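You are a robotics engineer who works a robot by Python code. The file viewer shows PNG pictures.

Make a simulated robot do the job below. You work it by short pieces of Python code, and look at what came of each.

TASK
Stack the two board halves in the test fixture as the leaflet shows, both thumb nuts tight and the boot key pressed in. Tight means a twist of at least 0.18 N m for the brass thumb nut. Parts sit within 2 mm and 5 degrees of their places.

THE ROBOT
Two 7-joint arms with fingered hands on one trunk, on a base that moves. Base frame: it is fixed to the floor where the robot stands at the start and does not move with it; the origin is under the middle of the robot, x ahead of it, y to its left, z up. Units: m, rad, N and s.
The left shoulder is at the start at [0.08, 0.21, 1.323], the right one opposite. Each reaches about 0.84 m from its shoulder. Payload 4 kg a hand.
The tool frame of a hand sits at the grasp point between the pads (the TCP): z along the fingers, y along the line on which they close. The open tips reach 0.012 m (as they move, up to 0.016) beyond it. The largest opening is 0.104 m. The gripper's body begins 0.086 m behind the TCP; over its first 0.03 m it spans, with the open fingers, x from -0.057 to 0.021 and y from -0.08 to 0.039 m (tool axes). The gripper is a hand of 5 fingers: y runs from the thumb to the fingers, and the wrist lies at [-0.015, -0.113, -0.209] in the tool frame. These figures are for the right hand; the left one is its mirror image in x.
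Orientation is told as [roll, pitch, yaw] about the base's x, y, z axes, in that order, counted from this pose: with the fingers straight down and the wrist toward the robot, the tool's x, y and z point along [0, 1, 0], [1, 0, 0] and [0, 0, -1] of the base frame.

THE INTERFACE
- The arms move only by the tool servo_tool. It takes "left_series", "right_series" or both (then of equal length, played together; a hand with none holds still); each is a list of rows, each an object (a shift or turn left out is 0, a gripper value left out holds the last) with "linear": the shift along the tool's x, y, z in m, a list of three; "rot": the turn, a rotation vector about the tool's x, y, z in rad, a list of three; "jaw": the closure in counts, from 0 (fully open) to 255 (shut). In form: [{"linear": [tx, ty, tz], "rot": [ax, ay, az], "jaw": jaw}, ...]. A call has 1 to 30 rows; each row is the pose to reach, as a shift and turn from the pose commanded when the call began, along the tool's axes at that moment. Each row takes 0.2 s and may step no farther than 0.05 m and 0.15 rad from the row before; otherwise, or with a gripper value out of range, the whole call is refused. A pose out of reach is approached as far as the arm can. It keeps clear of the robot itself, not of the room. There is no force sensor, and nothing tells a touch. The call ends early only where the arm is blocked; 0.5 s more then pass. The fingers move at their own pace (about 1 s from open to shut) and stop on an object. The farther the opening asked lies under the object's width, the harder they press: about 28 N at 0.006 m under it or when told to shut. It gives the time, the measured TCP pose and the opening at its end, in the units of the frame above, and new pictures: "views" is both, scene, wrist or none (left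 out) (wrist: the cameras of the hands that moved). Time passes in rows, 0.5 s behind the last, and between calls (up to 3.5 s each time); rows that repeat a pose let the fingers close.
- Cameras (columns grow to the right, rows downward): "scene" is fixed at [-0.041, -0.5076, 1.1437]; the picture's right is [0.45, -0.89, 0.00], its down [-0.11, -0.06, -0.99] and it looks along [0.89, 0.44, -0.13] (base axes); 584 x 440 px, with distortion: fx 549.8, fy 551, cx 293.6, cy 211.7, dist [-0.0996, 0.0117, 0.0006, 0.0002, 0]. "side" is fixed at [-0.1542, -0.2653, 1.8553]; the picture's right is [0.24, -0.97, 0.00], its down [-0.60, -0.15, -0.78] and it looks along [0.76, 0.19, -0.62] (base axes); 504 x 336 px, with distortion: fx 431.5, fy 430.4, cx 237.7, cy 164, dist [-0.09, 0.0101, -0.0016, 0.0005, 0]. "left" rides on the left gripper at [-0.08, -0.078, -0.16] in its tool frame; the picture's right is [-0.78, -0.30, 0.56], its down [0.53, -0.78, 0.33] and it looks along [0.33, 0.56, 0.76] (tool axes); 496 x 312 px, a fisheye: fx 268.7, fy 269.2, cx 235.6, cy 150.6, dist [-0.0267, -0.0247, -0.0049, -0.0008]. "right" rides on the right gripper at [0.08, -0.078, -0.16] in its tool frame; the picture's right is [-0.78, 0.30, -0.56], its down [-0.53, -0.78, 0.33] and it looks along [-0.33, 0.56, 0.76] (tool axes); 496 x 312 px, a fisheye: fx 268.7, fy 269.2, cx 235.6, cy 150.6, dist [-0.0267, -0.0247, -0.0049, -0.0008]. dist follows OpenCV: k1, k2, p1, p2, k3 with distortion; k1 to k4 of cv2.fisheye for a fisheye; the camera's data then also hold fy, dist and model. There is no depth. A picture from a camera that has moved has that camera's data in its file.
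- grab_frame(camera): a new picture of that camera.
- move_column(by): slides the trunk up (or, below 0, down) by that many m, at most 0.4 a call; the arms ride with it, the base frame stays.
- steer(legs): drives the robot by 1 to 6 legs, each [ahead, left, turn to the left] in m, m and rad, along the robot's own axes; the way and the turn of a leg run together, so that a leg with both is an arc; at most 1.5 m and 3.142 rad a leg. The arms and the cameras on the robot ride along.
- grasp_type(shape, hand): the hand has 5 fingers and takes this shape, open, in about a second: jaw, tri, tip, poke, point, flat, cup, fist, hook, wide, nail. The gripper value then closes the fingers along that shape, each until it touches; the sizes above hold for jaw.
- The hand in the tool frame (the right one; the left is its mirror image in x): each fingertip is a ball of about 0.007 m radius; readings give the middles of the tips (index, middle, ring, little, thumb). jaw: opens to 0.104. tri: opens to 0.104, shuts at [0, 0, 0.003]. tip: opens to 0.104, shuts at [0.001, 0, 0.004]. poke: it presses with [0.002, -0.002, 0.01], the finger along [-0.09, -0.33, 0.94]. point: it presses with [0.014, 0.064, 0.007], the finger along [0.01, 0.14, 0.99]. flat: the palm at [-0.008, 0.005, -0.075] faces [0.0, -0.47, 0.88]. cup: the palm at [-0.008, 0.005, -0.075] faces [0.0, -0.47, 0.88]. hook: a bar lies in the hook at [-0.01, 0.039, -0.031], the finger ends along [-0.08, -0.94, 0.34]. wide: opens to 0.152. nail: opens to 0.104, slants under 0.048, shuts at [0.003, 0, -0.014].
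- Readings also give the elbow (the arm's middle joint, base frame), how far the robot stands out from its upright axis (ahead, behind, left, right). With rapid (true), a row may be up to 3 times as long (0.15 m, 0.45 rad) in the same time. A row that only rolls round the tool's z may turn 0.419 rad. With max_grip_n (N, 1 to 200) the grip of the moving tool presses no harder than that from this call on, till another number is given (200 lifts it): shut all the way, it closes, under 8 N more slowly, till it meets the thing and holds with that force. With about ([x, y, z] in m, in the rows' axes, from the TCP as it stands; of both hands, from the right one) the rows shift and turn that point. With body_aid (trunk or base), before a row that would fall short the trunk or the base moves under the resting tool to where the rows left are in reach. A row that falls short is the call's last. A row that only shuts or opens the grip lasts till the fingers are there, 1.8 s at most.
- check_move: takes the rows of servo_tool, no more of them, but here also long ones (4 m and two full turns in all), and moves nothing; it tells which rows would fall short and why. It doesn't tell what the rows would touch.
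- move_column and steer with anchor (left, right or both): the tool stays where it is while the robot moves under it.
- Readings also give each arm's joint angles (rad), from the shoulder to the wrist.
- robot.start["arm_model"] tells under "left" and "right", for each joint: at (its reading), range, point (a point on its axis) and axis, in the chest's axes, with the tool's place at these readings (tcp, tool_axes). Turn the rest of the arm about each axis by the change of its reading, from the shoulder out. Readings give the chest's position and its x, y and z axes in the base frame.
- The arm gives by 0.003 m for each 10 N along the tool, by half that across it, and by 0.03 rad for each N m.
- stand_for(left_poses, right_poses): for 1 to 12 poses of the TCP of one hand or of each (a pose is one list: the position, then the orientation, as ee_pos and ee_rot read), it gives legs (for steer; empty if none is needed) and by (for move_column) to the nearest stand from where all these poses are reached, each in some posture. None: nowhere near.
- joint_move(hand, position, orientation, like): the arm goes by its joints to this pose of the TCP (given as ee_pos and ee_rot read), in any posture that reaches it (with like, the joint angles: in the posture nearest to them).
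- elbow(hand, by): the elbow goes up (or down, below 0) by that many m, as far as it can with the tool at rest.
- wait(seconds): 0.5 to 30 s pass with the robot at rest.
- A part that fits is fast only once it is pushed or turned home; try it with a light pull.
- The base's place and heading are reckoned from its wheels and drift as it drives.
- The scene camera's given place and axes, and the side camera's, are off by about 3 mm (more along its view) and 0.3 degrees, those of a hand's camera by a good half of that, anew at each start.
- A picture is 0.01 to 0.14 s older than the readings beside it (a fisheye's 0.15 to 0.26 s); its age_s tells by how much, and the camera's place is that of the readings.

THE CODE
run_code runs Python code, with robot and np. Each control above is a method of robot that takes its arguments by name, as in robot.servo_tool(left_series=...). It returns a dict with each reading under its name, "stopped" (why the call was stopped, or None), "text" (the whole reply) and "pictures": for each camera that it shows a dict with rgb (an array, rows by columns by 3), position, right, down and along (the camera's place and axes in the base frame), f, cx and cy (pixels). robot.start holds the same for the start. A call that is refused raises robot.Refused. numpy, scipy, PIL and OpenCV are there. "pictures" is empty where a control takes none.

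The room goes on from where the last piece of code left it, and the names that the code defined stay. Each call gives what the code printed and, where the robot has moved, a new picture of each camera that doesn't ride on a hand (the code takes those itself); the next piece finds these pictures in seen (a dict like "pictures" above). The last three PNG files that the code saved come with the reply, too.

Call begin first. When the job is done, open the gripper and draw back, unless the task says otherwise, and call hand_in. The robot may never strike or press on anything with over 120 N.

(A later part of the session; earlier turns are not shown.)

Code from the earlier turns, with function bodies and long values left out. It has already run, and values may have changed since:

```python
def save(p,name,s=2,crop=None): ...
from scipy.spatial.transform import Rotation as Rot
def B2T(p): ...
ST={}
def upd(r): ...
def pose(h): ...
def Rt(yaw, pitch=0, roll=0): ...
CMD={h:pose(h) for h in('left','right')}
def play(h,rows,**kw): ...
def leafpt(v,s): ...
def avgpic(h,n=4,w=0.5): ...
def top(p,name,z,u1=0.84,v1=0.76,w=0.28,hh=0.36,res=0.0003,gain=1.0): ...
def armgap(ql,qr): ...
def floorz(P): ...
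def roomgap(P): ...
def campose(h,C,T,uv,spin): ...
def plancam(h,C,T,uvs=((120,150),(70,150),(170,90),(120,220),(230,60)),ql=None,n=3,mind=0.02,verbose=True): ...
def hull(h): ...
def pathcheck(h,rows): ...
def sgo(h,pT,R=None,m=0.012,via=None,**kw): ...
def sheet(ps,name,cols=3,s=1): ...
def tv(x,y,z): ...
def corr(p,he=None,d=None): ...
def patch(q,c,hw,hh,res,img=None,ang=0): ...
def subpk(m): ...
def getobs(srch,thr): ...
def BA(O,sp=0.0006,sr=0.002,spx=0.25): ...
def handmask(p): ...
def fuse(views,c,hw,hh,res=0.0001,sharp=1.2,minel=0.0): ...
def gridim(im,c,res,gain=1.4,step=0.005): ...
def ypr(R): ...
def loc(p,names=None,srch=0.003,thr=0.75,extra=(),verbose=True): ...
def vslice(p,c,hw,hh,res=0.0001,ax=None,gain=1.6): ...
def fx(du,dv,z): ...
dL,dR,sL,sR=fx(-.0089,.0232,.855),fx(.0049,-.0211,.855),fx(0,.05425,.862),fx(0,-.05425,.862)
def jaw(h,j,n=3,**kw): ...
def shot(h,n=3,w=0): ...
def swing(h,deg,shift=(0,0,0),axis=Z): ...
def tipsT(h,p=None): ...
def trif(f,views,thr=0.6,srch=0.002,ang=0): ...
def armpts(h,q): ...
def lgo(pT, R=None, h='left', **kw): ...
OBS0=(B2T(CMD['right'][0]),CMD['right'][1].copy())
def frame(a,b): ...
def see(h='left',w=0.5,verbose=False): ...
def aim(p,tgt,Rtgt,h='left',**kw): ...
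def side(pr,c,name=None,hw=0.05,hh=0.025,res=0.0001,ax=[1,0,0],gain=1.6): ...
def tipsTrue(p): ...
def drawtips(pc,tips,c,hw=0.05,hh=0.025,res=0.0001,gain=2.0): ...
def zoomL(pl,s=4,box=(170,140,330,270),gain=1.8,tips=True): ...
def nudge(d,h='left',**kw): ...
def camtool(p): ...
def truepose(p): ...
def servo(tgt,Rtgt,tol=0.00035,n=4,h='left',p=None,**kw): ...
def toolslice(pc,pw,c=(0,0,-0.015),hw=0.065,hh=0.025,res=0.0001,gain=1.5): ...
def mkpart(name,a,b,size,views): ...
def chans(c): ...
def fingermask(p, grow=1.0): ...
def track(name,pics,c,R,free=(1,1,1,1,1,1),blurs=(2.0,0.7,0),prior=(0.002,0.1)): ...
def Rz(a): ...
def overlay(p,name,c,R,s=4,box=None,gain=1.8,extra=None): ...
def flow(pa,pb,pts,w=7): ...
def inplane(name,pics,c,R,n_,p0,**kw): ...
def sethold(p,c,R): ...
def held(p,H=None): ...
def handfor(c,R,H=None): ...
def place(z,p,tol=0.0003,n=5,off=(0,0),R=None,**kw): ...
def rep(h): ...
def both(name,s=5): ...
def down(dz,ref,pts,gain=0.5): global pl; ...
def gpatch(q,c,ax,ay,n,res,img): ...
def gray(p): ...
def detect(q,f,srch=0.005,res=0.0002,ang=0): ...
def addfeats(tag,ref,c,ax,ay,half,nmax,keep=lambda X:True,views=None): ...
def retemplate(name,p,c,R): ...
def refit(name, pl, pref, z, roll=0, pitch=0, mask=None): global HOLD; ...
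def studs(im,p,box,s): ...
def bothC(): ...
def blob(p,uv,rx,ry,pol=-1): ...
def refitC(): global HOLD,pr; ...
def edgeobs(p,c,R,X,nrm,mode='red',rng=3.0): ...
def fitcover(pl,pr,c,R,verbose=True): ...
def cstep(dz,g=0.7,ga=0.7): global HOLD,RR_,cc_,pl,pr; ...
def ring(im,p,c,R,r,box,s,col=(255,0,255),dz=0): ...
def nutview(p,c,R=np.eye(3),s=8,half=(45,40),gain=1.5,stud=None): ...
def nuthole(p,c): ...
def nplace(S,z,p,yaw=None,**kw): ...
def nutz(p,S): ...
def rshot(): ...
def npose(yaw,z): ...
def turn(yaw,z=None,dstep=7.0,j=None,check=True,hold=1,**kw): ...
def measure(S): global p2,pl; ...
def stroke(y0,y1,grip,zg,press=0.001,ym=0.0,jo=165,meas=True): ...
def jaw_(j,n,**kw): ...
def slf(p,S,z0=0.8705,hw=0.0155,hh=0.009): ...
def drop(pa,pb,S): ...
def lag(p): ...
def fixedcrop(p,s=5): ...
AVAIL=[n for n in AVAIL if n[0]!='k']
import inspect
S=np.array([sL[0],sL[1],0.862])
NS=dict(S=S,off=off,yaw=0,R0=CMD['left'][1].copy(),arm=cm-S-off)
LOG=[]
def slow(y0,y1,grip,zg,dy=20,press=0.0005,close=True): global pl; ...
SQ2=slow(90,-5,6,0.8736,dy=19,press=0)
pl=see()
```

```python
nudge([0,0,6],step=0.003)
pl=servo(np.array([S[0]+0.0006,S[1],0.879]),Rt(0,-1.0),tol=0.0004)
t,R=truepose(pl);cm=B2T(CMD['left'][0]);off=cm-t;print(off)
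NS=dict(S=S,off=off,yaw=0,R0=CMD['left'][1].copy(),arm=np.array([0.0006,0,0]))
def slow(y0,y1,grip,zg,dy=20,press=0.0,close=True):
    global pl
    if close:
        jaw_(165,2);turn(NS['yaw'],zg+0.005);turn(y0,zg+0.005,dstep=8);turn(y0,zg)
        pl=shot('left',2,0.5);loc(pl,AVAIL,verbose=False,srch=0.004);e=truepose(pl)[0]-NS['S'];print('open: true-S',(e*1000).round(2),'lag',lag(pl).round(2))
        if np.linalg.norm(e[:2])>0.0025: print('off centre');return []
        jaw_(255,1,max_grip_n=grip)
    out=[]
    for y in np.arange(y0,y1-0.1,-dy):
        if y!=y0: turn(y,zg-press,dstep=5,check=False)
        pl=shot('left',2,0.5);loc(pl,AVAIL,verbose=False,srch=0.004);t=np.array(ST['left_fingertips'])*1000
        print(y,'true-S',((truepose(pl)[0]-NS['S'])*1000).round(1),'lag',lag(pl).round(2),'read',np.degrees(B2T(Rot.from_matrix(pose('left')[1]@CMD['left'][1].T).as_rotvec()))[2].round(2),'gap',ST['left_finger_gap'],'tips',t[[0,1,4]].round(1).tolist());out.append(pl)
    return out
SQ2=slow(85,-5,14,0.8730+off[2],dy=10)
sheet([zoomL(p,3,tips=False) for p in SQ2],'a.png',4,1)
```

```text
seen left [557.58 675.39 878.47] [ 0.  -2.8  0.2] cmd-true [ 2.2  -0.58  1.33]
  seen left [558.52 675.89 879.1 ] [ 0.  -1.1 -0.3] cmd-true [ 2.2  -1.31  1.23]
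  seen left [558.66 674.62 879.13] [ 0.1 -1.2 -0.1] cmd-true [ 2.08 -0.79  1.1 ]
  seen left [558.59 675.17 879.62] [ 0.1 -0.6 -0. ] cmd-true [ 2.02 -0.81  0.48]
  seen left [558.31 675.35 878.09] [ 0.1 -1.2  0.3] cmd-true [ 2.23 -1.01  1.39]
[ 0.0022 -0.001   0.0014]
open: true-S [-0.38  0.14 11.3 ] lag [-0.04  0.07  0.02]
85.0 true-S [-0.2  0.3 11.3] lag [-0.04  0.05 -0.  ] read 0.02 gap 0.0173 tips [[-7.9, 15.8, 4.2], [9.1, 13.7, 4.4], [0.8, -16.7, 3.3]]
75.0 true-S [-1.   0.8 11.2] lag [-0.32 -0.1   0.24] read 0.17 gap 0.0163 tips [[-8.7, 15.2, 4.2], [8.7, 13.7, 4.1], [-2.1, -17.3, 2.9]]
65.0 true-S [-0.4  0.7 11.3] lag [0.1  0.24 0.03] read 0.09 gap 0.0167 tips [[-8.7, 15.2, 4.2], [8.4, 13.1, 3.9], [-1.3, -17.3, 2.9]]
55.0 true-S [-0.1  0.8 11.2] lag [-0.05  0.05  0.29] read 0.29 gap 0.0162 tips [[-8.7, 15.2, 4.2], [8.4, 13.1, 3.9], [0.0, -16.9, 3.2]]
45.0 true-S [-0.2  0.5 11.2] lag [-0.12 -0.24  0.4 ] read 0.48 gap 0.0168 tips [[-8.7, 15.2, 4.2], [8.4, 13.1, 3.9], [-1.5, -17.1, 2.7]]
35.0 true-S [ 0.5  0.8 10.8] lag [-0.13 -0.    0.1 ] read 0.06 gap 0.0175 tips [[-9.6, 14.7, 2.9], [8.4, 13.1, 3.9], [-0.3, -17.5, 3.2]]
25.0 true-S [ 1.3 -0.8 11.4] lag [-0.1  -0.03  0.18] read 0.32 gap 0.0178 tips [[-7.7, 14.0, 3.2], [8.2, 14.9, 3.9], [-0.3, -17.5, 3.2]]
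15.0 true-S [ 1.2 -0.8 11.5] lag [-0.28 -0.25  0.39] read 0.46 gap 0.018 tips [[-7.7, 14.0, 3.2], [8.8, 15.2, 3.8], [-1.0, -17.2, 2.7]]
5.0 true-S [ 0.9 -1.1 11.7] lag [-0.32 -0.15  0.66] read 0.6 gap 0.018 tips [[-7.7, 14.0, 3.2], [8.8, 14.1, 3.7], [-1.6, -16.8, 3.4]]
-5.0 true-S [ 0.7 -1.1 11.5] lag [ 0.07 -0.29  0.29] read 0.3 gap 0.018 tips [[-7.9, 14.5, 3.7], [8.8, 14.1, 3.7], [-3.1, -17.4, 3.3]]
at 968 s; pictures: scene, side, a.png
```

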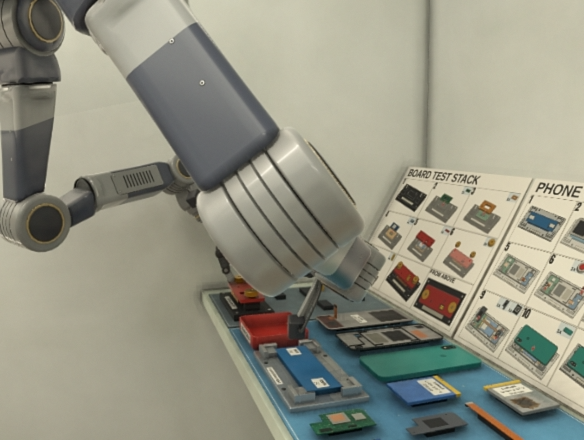

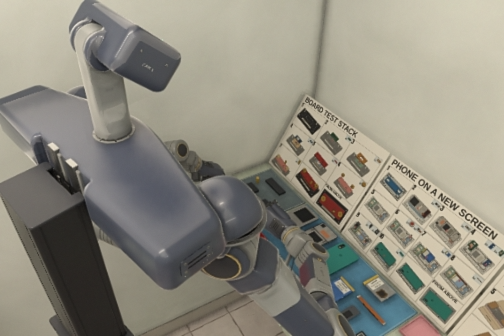

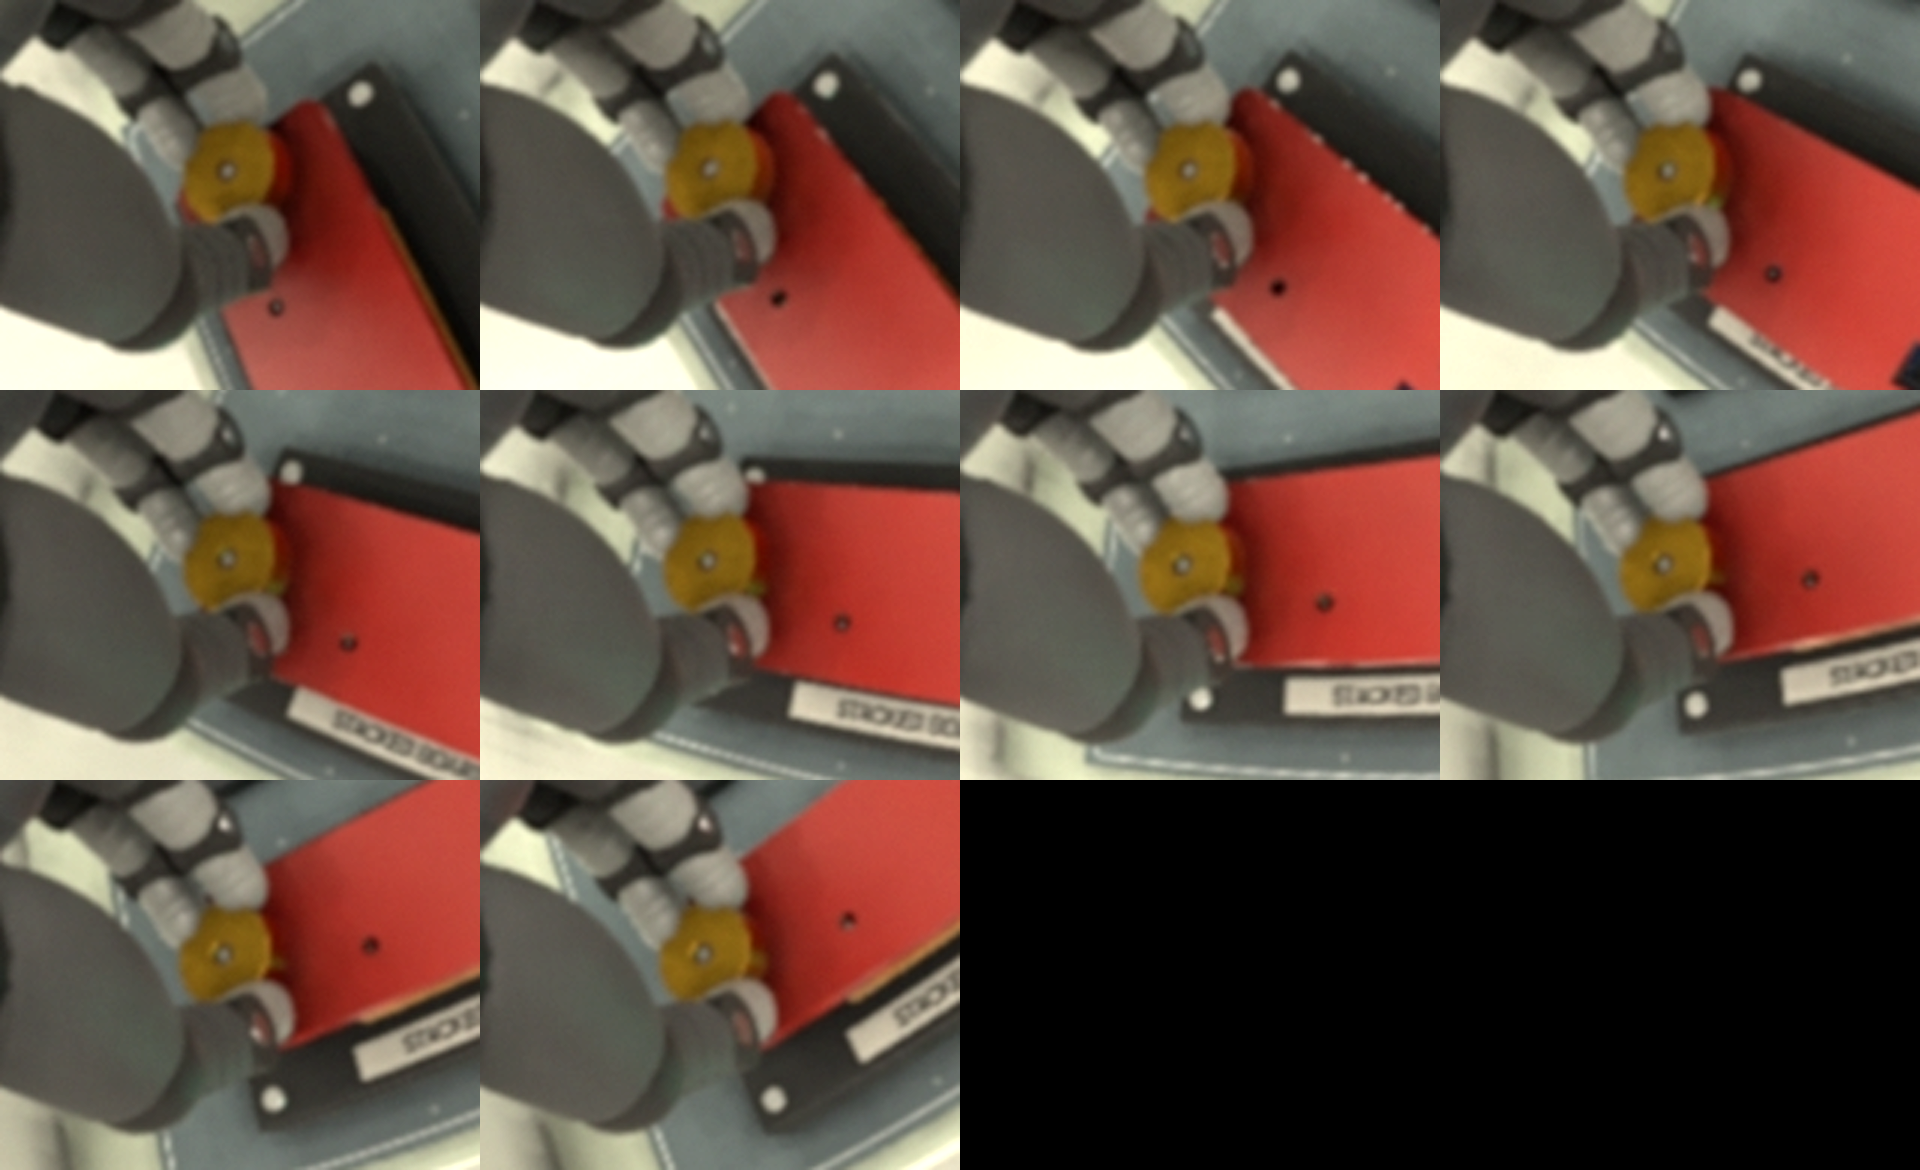

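```python
NS['off']=NS['off']+[0,0.0003,0]
SQ3=slow(85,-5,14,0.8727+off[2],dy=10)
sheet([zoomL(p,3,tips=False) for p in SQ3],'a.png',4,1)
```

```text
open: true-S [ 0.23  1.41 10.64] lag [-0.28 -0.26 -0.1 ]
85.0 true-S [-0.1  1.5 10.2] lag [-0.3  -0.23 -0.15] read -0.15 gap 0.0171 tips [[-9.7, 13.8, 4.2], [9.4, 14.1, 4.3], [-0.5, -18.6, 3.1]]
75.0 true-S [-0.6  1.5 10.5] lag [-0.15  0.12  0.29] read 0.34 gap 0.0164 tips [[-7.7, 15.6, 3.5], [8.6, 12.9, 4.6], [-1.5, -18.5, 3.3]]
65.0 true-S [-0.6  1.6 10.8] lag [-0.25  0.09  0.34] read 0.37 gap 0.0162 tips [[-7.1, 14.6, 4.5], [8.7, 11.8, 2.9], [-3.5, -17.8, 3.9]]
55.0 true-S [-1.2  1.8 11. ] lag [-0.16 -0.12  0.39] read 0.4 gap 0.0142 tips [[-10.3, 13.6, 4.7], [9.6, 12.3, 3.8], [-0.9, -16.8, 3.0]]
45.0 true-S [-1.   1.7 10.7] lag [-0.03  0.09  0.76] read 0.83 gap 0.0145 tips [[-10.4, 15.8, 4.6], [9.6, 12.3, 3.8], [-0.8, -17.4, 3.0]]
35.0 true-S [-0.5  2.2 11.1] lag [ 0.17 -0.07  0.45] read 0.41 gap 0.0132 tips [[-9.2, 14.0, 5.6], [8.9, 10.9, 3.1], [5.6, -15.5, 2.4]]
25.0 true-S [-0.6  4.6 10.3] lag [ 0.21 -0.35  0.43] read 0.44 gap 0.0145 tips [[-8.7, 15.1, 3.9], [8.7, 9.6, 3.4], [1.7, -15.6, 1.6]]
15.0 true-S [ 0.6  4.8 11. ] lag [ 0.09 -0.07  0.27] read 0.24 gap 0.0155 tips [[-8.0, 14.5, 4.2], [8.4, 11.1, 3.3], [0.2, -17.5, 2.1]]
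5.0 true-S [ 1.   4.9 11.1] lag [ 0.24 -0.28  0.59] read 0.56 gap 0.0156 tips [[-8.0, 14.5, 4.2], [8.4, 11.1, 3.3], [-2.0, -18.2, 3.1]]
-5.0 true-S [ 1.3  2.9 11.6] lag [ 0.11 -0.68  0.42] read 0.41 gap 0.0149 tips [[-10.2, 14.9, 5.1], [9.4, 11.0, 3.8], [-2.0, -18.2, 3.1]]
at 988 s; pictures: scene, side, a.png
```

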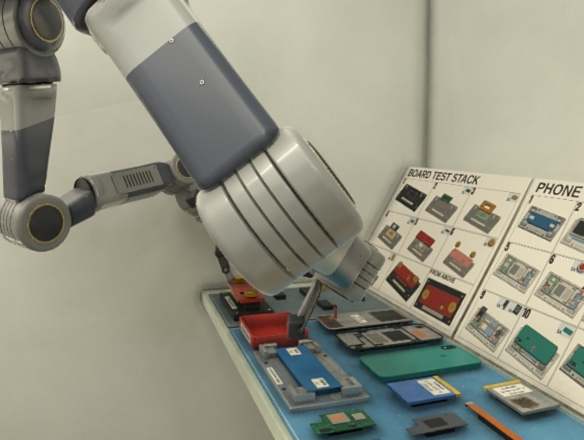

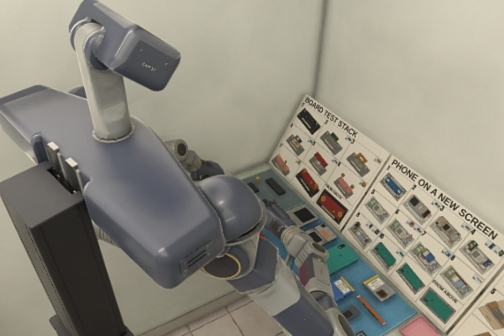

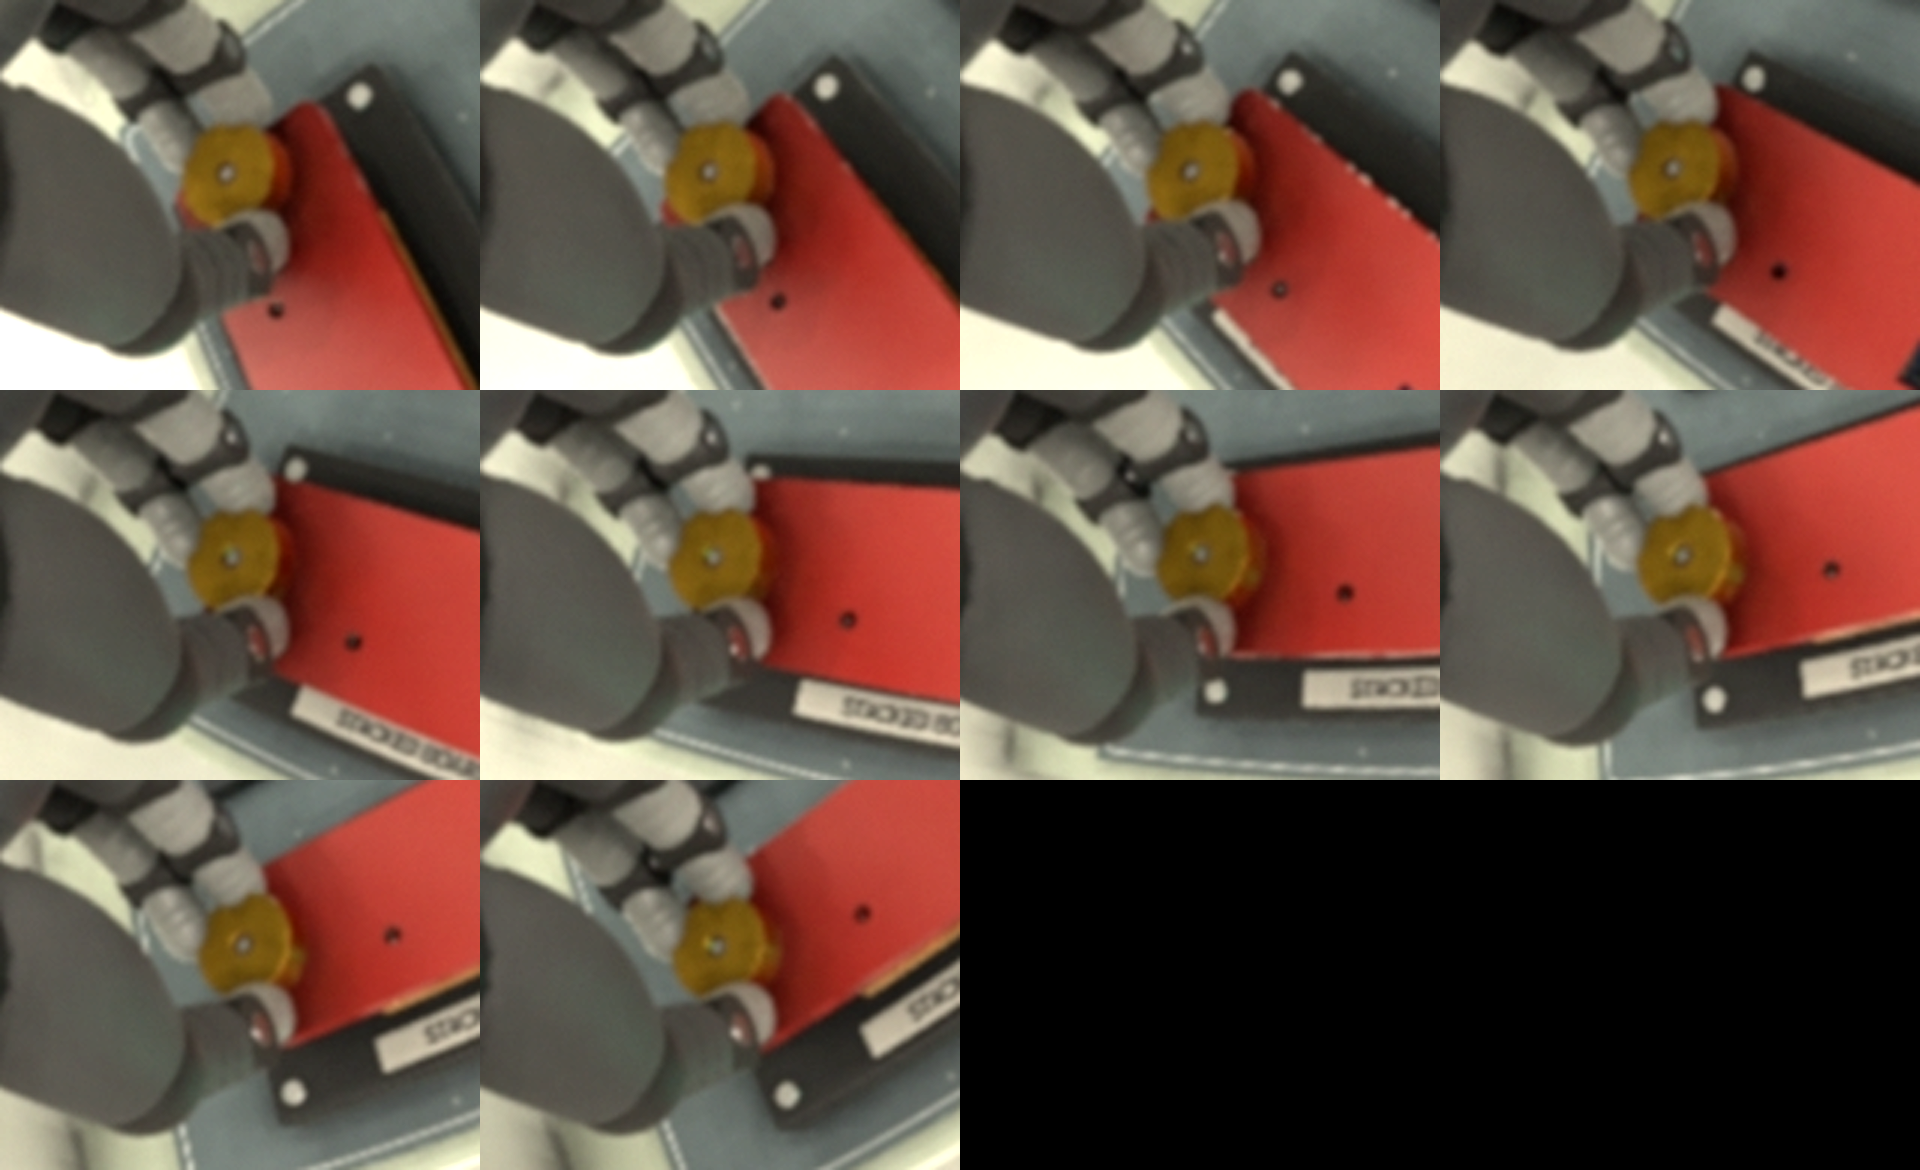

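```python
NS['off']=NS['off']+[0,-0.0006,0]
SQ4=slow(45,5,22,0.8727+off[2],dy=5)
sheet([zoomL(p,3,tips=False) for p in SQ4],'a.png',4,1)
```

```text
open: true-S [ 0.32 -0.1  11.  ] lag [ 0.06 -0.3  -0.04]
45.0 true-S [ 0.3  0.3 10.7] lag [ 0.04 -0.29  0.05] read -0.03 gap 0.0135 tips [[-8.4, 11.8, 4.0], [8.6, 14.3, 3.7], [0.1, -17.1, 2.9]]
40.0 true-S [ 0.3  0.4 10.6] lag [-0.11 -0.08  0.14] read 0.1 gap 0.0136 tips [[-8.4, 11.8, 4.0], [9.8, 13.3, 3.8], [-0.7, -16.8, 2.7]]
35.0 true-S [ 0.5  0.2 10.8] lag [-0.06  0.05  0.26] read 0.17 gap 0.0139 tips [[-9.1, 13.5, 4.8], [9.8, 13.3, 3.8], [-2.1, -16.3, 3.2]]
30.0 true-S [ 1.1 -0.5 11.1] lag [-0.18 -0.16  0.31] read 0.3 gap 0.0139 tips [[-9.3, 12.8, 4.8], [9.8, 13.3, 3.8], [-2.1, -16.3, 3.2]]
25.0 true-S [ 1.3 -1.  11.2] lag [-0.3  -0.02  0.68] read 0.66 gap 0.0136 tips [[-9.3, 12.8, 4.8], [9.2, 14.4, 3.8], [-2.1, -16.3, 3.2]]
20.0 true-S [ 1.5 -1.6 11.3] lag [-0.15 -0.08  0.52] read 0.56 gap 0.014 tips [[-8.0, 13.1, 3.0], [9.2, 14.4, 3.8], [-0.8, -17.1, 2.7]]
15.0 true-S [ 1.6 -2.  11.1] lag [-0.16 -0.1   0.68] read 0.63 gap 0.0144 tips [[-8.0, 13.1, 3.0], [9.4, 15.2, 4.5], [-1.2, -17.0, 1.8]]
10.0 true-S [ 1.4 -2.3 11.3] lag [-0.1  -0.18  0.42] read 0.36 gap 0.0144 tips [[-8.0, 13.1, 3.0], [9.4, 15.2, 4.5], [-1.2, -17.0, 1.8]]
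5.0 true-S [ 1.4 -4.5 11.2] lag [-0.39 -0.08  0.39] read 0.38 gap 0.0137 tips [[-8.8, 9.7, 4.3], [8.1, 16.3, 4.6], [0.1, -17.0, 2.0]]
at 1006 s; pictures: scene, side, a.png
```

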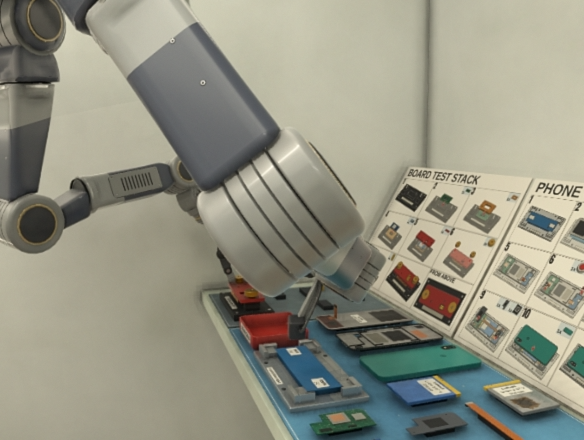

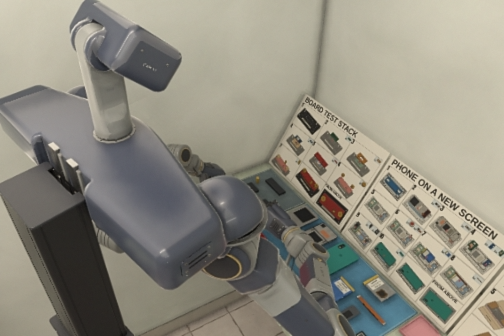

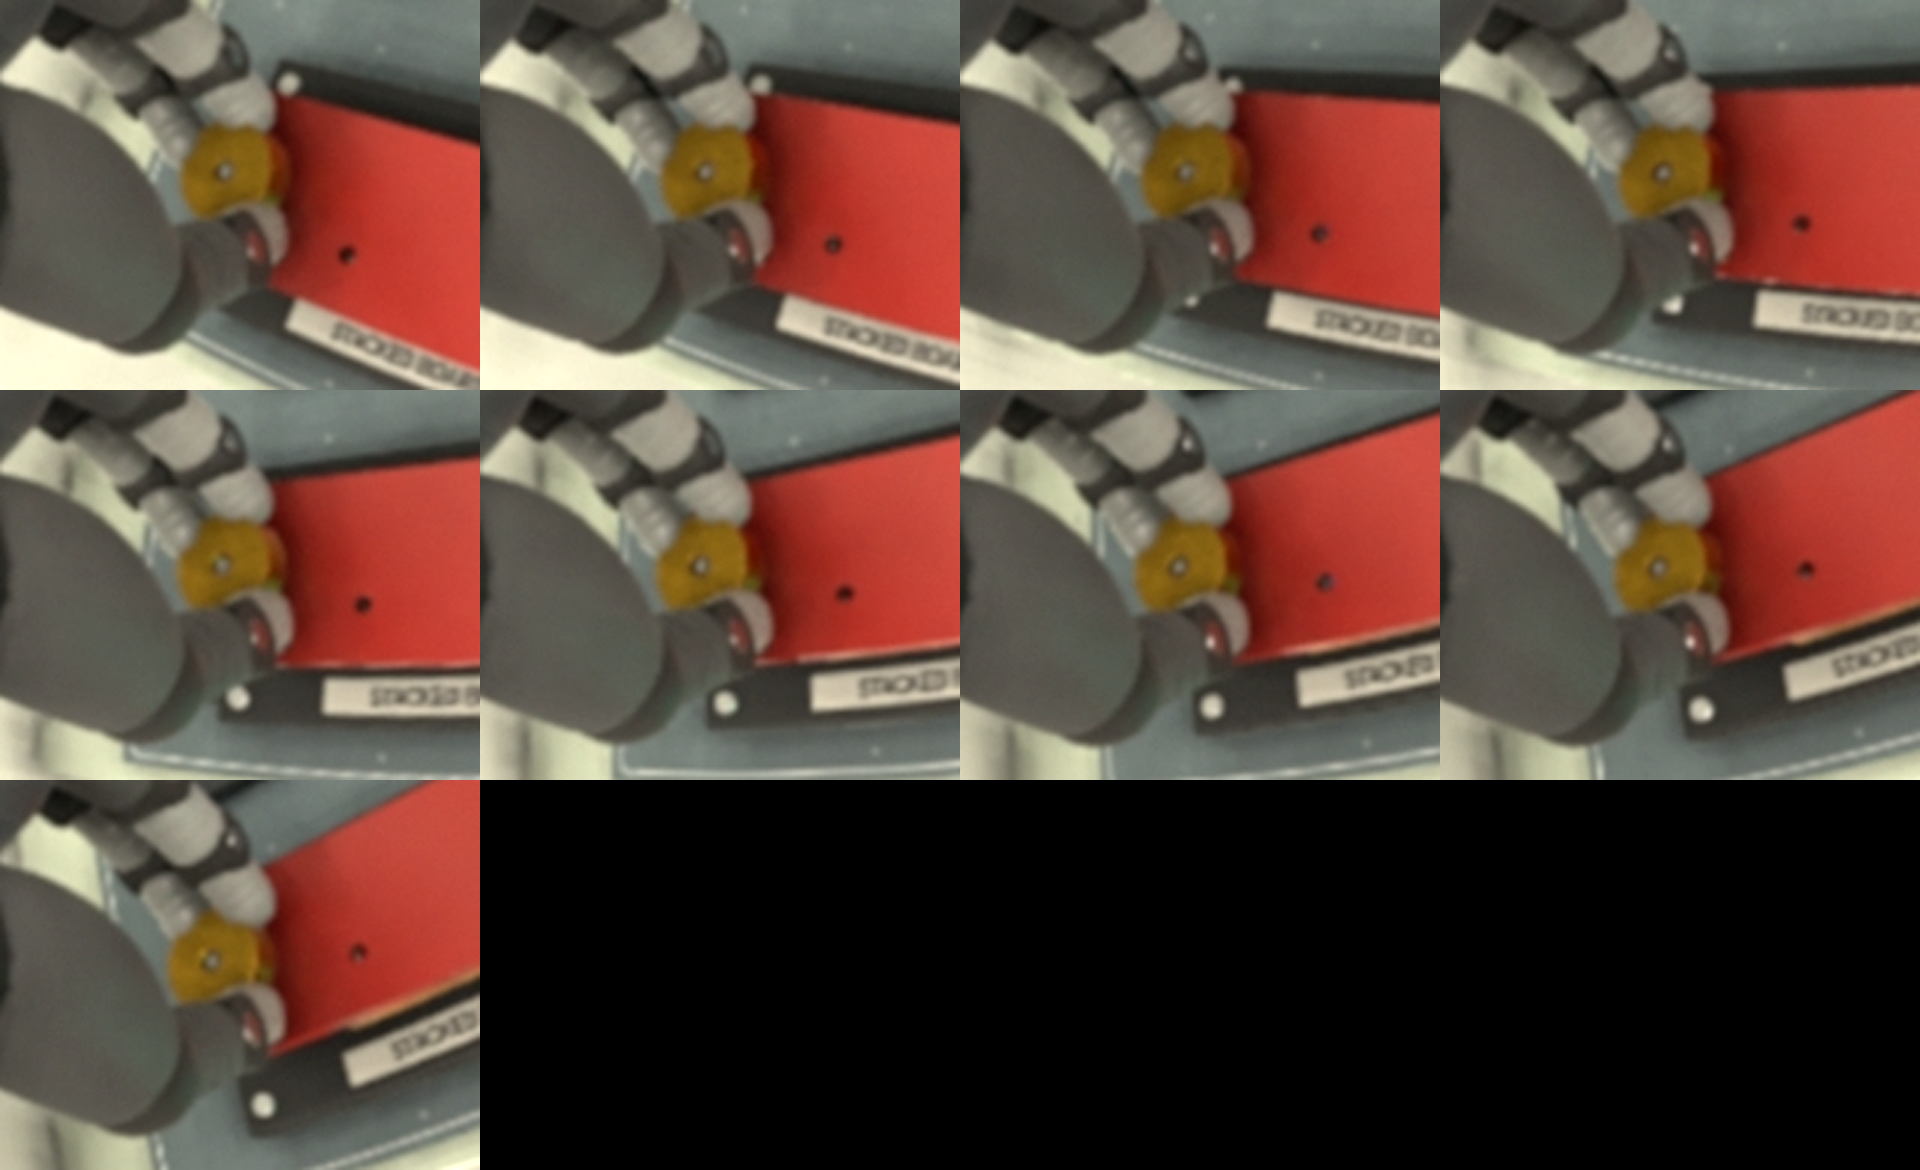

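```python
def relax():
    jaw_(165,2);turn(NS['yaw'],0.8727+off[2]+0.005);turn(0,0.8727+off[2]+0.005,dstep=8);measure(NS['S'])
    print([float(drop(LOG[0][3],l[3],NS['S'])) for l in LOG[-5:]])
relax()
NS['off']=NS['off']+[0,0.0004,0]
SQ5=slow(60,25,26,0.8727+off[2],dy=5)
relax()
```

```text
seen left [558.88 673.43 878.99] [ 0.1 -1.   0.1] cmd-true [1.88 0.41 0.1 ]
  nut top: side 875.50  hand cam 874.47 (0.52)
[2.4, 2.86, 3.06, 3.43, 3.53]
open: true-S [ 0.07 -0.2  10.74] lag [-0.46 -0.11  0.1 ]
60.0 true-S [ 0.4 -0.4 10.4] lag [-0.45 -0.09  0.07] read 0.04 gap 0.0181 tips [[-8.6, 15.5, 3.5], [8.7, 14.9, 3.8], [-0.8, -17.6, 1.6]]
55.0 true-S [ 0.1 -0.  11.1] lag [0.01 0.04 0.33] read 0.29 gap 0.0162 tips [[-7.2, 15.7, 3.6], [7.9, 14.9, 2.4], [-2.4, -17.0, 3.2]]
50.0 true-S [-0.1 -0.1 11. ] lag [-0.05 -0.19  0.37] read 0.3 gap 0.0166 tips [[-7.2, 15.7, 3.6], [8.4, 14.2, 3.5], [-3.7, -17.4, 2.1]]
45.0 true-S [-1.4  2.1 10.3] lag [-0.15  0.03  0.93] read 0.89 gap 0.0156 tips [[-9.7, 15.4, 3.7], [7.2, 12.8, 2.3], [3.6, -16.5, 2.1]]
40.0 true-S [-1.7  3.1 10.5] lag [-0.06 -0.02  0.35] read 0.28 gap 0.0157 tips [[-8.0, 14.2, 3.8], [7.3, 12.2, 2.9], [0.5, -15.4, 2.4]]
35.0 true-S [-1.4  2.8 10.4] lag [-0.09  0.07  0.62] read 0.58 gap 0.0156 tips [[-8.6, 16.1, 4.1], [8.1, 10.9, 1.5], [-1.8, -16.5, 2.9]]
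30.0 true-S [-1.6  3.6 10.9] lag [0.01 0.04 0.76] read 0.77 gap 0.0161 tips [[-9.2, 17.0, 4.5], [9.3, 10.2, 2.4], [-1.5, -16.3, 1.5]]
25.0 true-S [-1.1  1.6 10.9] lag [-0.02 -0.09  0.28] read 0.26 gap 0.0161 tips [[-7.6, 17.6, 3.4], [11.0, 11.5, 2.7], [-1.5, -16.3, 1.5]]
  seen left [559.4  673.6  879.15] [-0.1 -1.6  0.2] cmd-true [ 1.36  0.64 -0.06]
  nut top: side 875.30  hand cam 873.38 (0.41)
[2.86, 3.06, 3.43, 3.53, 3.51]
at 1028 s; pictures: scene, side
```

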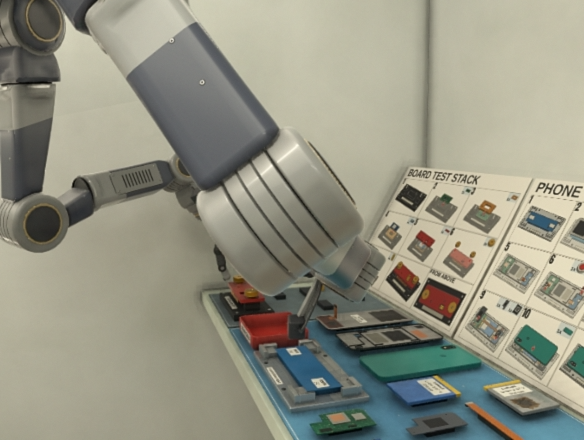

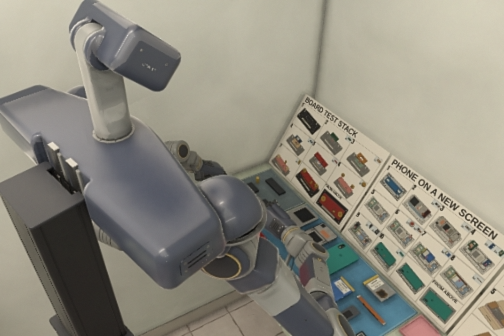

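```python
sgo('right',OBS0[0]+[0,-0.19,0],OBS0[1],m=-0.005)
pr=see('right')
nudge([0,0,22],step=0.008)
S_R=np.array([sR[0],sR[1],0.862])
lgo([S_R[0]+0.002,S_R[1]-0.0005,0.901],step=0.03)
pl=see()
pl=servo(np.array([S_R[0]+0.0006,S_R[1],0.890]),Rt(0,-1.0),tol=0.0006,n=2,p=pl)
pl=servo(np.array([S_R[0]+0.0006,S_R[1],0.879]),Rt(0,-1.0),tol=0.0005,n=3,p=pl)
t,R=truepose(pl);cm=B2T(CMD['left'][0]);off=cm-t;print(off)
NS=dict(S=S_R,off=off,yaw=0,R0=CMD['left'][1].copy(),arm=np.array([0.0006,0,0]))
SQ6=slow(25,-20,22,0.8727+off[2],dy=5)
sheet([zoomL(p,3,tips=False) for p in SQ6],'a.png',4,1)
```

```text
seen right [625.3  344.29 949.03] [134.7 -25.  -65.8] cmd-true [ 2.29  0.49 -0.73]
  seen left [557.12 565.33 900.06] [-0.  -1.1  0.3] cmd-true [2.05 0.82 0.94]
  seen left [558.   566.61 890.78] [-0.1 -0.9 -0.1] cmd-true [1.82 0.86 0.16]
  seen left [558.15 566.68 889.96] [-0.1 -0.9 -0.1] cmd-true [1.45 0.83 0.2 ]
  seen left [557.42 566.32 879.03] [-0.1 -1.4  0.2] cmd-true [1.79 1.16 0.18]
  seen left [557.65 567.08 878.9 ] [ 0.4 -1.2 -0.3] cmd-true [1.91 0.73 0.28]
  seen left [557.56 566.48 879.02] [-0.1 -0.7 -0.1] cmd-true [2.12 0.91 0.26]
[0.0021 0.0009 0.0003]
open: true-S [ 1.28  0.61 10.78] lag [-0.06  0.06 -0.09]
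25.0 true-S [ 1.7  0.5 10.9] lag [-0.13  0.1   0.03] read -0.04 gap 0.0151 tips [[-9.2, 12.0, 3.8], [8.6, 13.6, 4.3], [-0.5, -18.6, 3.2]]
20.0 true-S [ 1.4  0.8 11. ] lag [-0.12  0.11  0.24] read 0.26 gap 0.0142 tips [[-8.7, 13.5, 3.5], [9.4, 13.1, 4.0], [-2.5, -17.8, 2.9]]
15.0 true-S [ 1.1  0.8 11.1] lag [-0.17 -0.09  0.27] read 0.27 gap 0.0137 tips [[-8.7, 13.5, 3.5], [8.8, 13.1, 3.8], [-2.5, -18.0, 2.3]]
10.0 true-S [ 1.5  0.3 11. ] lag [-0.06  0.06  0.69] read 0.8 gap 0.0139 tips [[-8.7, 13.5, 3.5], [7.8, 13.4, 4.2], [-2.5, -18.0, 2.3]]
5.0 true-S [ 1.7 -0.2 11.2] lag [-0.09 -0.13  0.45] read 0.42 gap 0.014 tips [[-8.7, 13.5, 3.5], [8.6, 12.2, 4.0], [-2.1, -17.8, 3.7]]
0.0 true-S [ 1.5 -0.6 11.1] lag [-0.14 -0.16  0.58] read 0.55 gap 0.014 tips [[-8.7, 13.5, 3.5], [8.6, 12.2, 4.0], [-2.1, -17.8, 3.7]]
-5.0 true-S [ 1.6 -1.7 10.8] lag [-0.12 -0.21  0.58] read 0.5 gap 0.015 tips [[-7.0, 13.0, 3.6], [8.6, 12.2, 4.0], [-1.5, -17.7, 3.4]]
-10.0 true-S [ 2.3 -0.1 10.4] lag [-0.02 -0.32  0.58] read 0.7 gap 0.0135 tips [[-11.0, 12.4, 3.7], [8.7, 12.2, 4.6], [8.9, -16.1, 1.0]]
-15.0 true-S [ 2.2 -1.2 11.3] lag [-0.25 -0.54  0.05] read -0.09 gap 0.0143 tips [[-3.3, 14.8, 3.3], [8.8, 12.2, 4.3], [5.7, -18.8, 2.2]]
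-20.0 true-S [ 1.2  0.  12.1] lag [-0.05 -0.23 -0.09] read -0.19 gap 0.0137 tips [[-1.6, 13.7, 4.0], [10.1, 12.3, 3.0], [1.0, -17.7, 3.8]]
at 1056 s; pictures: scene, side, a.png
```

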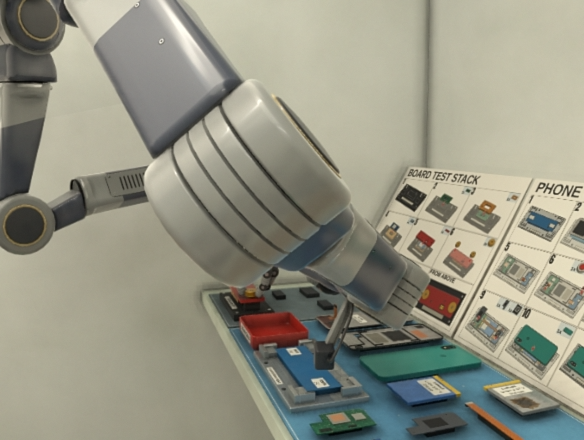

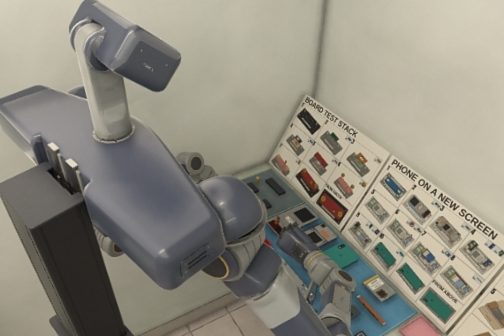

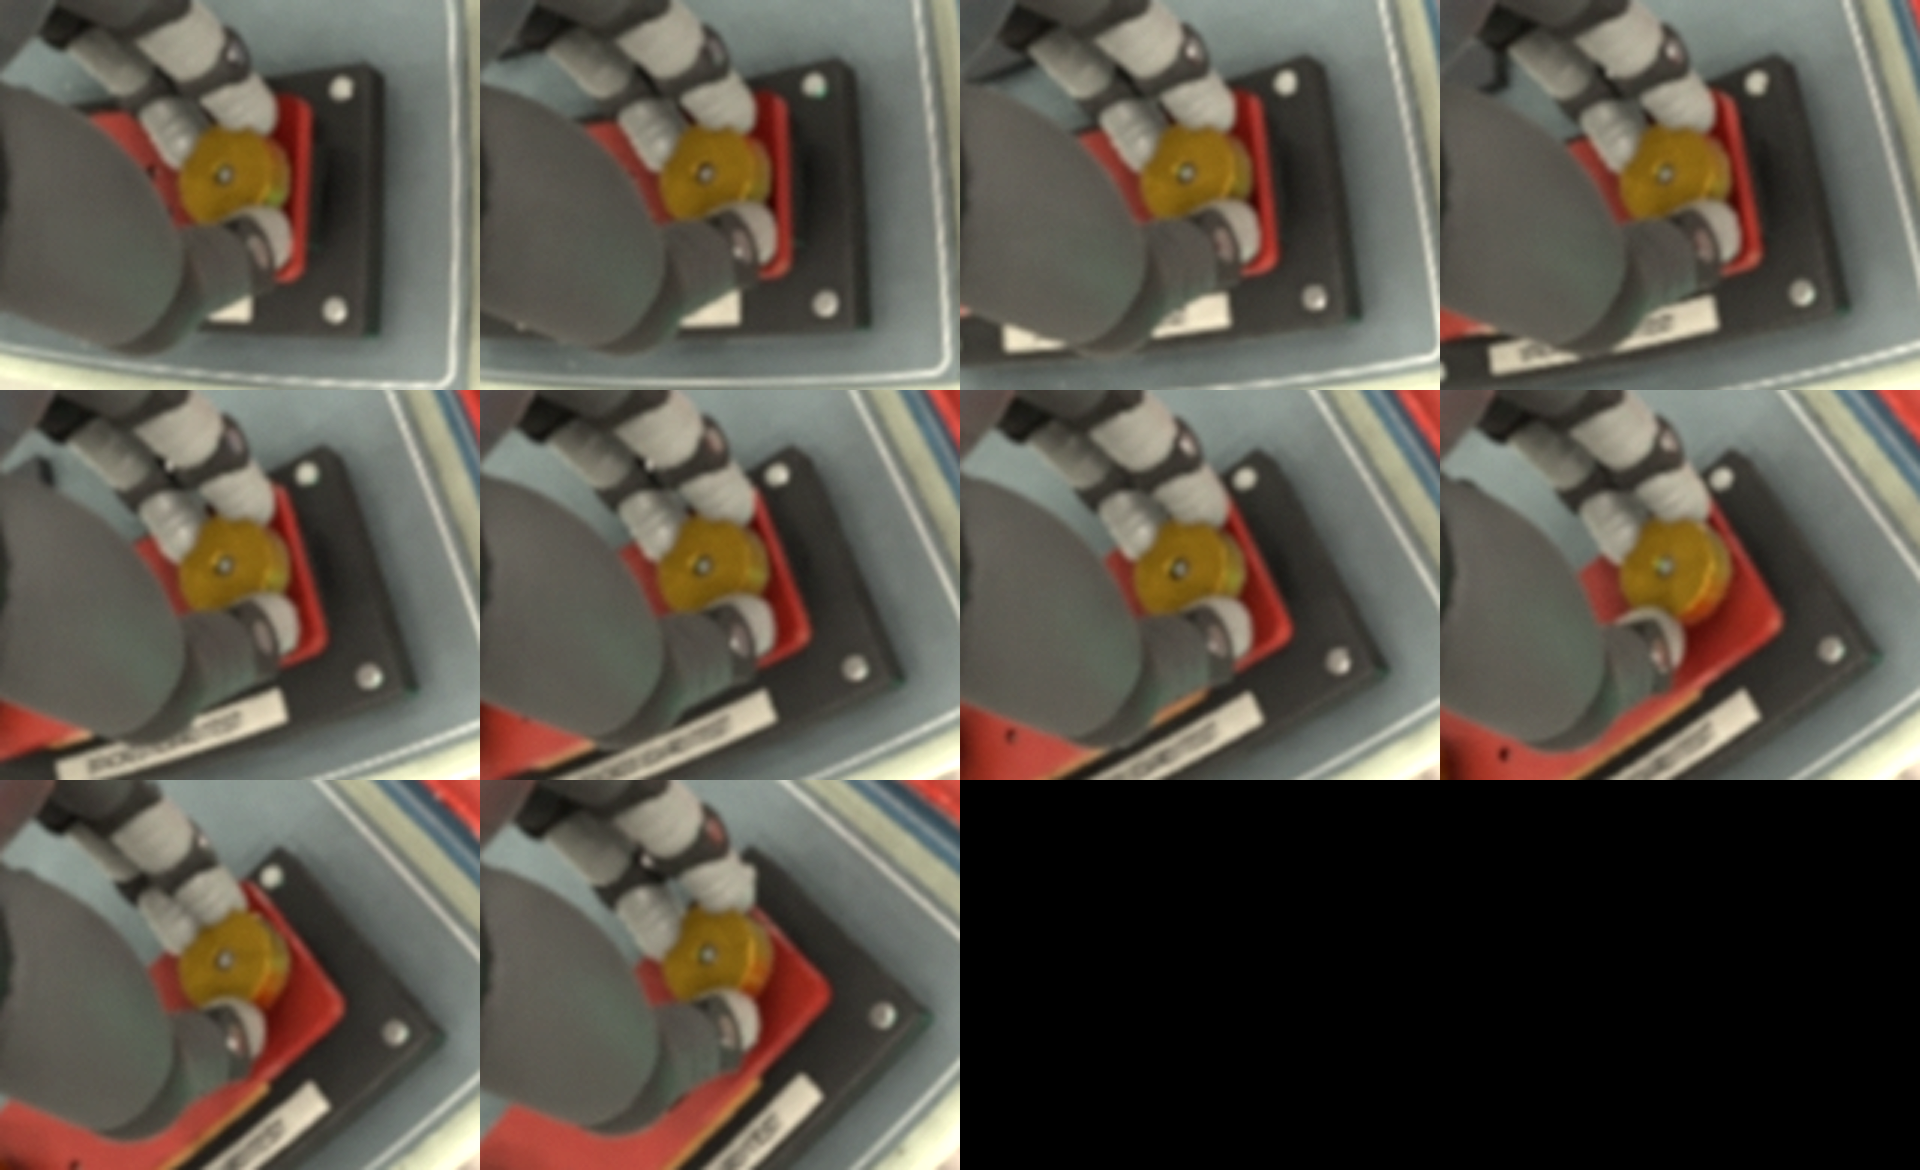

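```python
NS['off']=NS['off']+[-0.0008,-0.0002,0]
SQ7=slow(25,5,18,0.8727+off[2],dy=5)
jaw_(165,3);turn(NS['yaw'],0.895);turn(0,0.92)
pl=see();save(pl,'b.png',2)
top(corr(pl),'a.png',0.860,u1=0.61,v1=0.71,w=0.18,hh=0.10,res=0.00015,gain=1.5)
```

```text
open: true-S [ 0.39  0.28 10.42] lag [-0.04 -0.08 -0.1 ]
25.0 true-S [ 0.7  0.3 10.4] lag [-0.03 -0.11 -0.15] read -0.04 gap 0.0199 tips [[-7.9, 16.5, 3.3], [9.2, 15.4, 2.8], [-0.4, -16.5, 2.6]]
20.0 true-S [ 0.5  0.4 10.9] lag [-0.05  0.08  0.29] read 0.37 gap 0.0185 tips [[-8.9, 15.1, 3.5], [9.6, 13.9, 3.3], [-0.7, -17.1, 2.2]]
15.0 true-S [ 0.2  0.4 10.9] lag [-0.13 -0.28  0.12] read 0.16 gap 0.0176 tips [[-8.9, 15.1, 3.5], [9.6, 13.9, 3.3], [-1.9, -17.5, 2.6]]
10.0 true-S [ 0.   0.9 10.8] lag [-0.05 -0.33  0.24] read 0.29 gap 0.0175 tips [[-8.9, 15.1, 3.5], [10.2, 13.5, 2.7], [-2.0, -16.2, 2.9]]
5.0 true-S [ 0.3  1.3 10.5] lag [ 0.07 -0.16  0.33] read 0.42 gap 0.0173 tips [[-8.9, 15.1, 3.5], [8.3, 13.4, 3.2], [-2.1, -17.2, 2.8]]
  seen left [556.78 565.35 919.95] [-0.1 -0.8  0.3] cmd-true [2.32 2.01 0.05]
at 1072 s; pictures: scene, side, b.png, a.png
```

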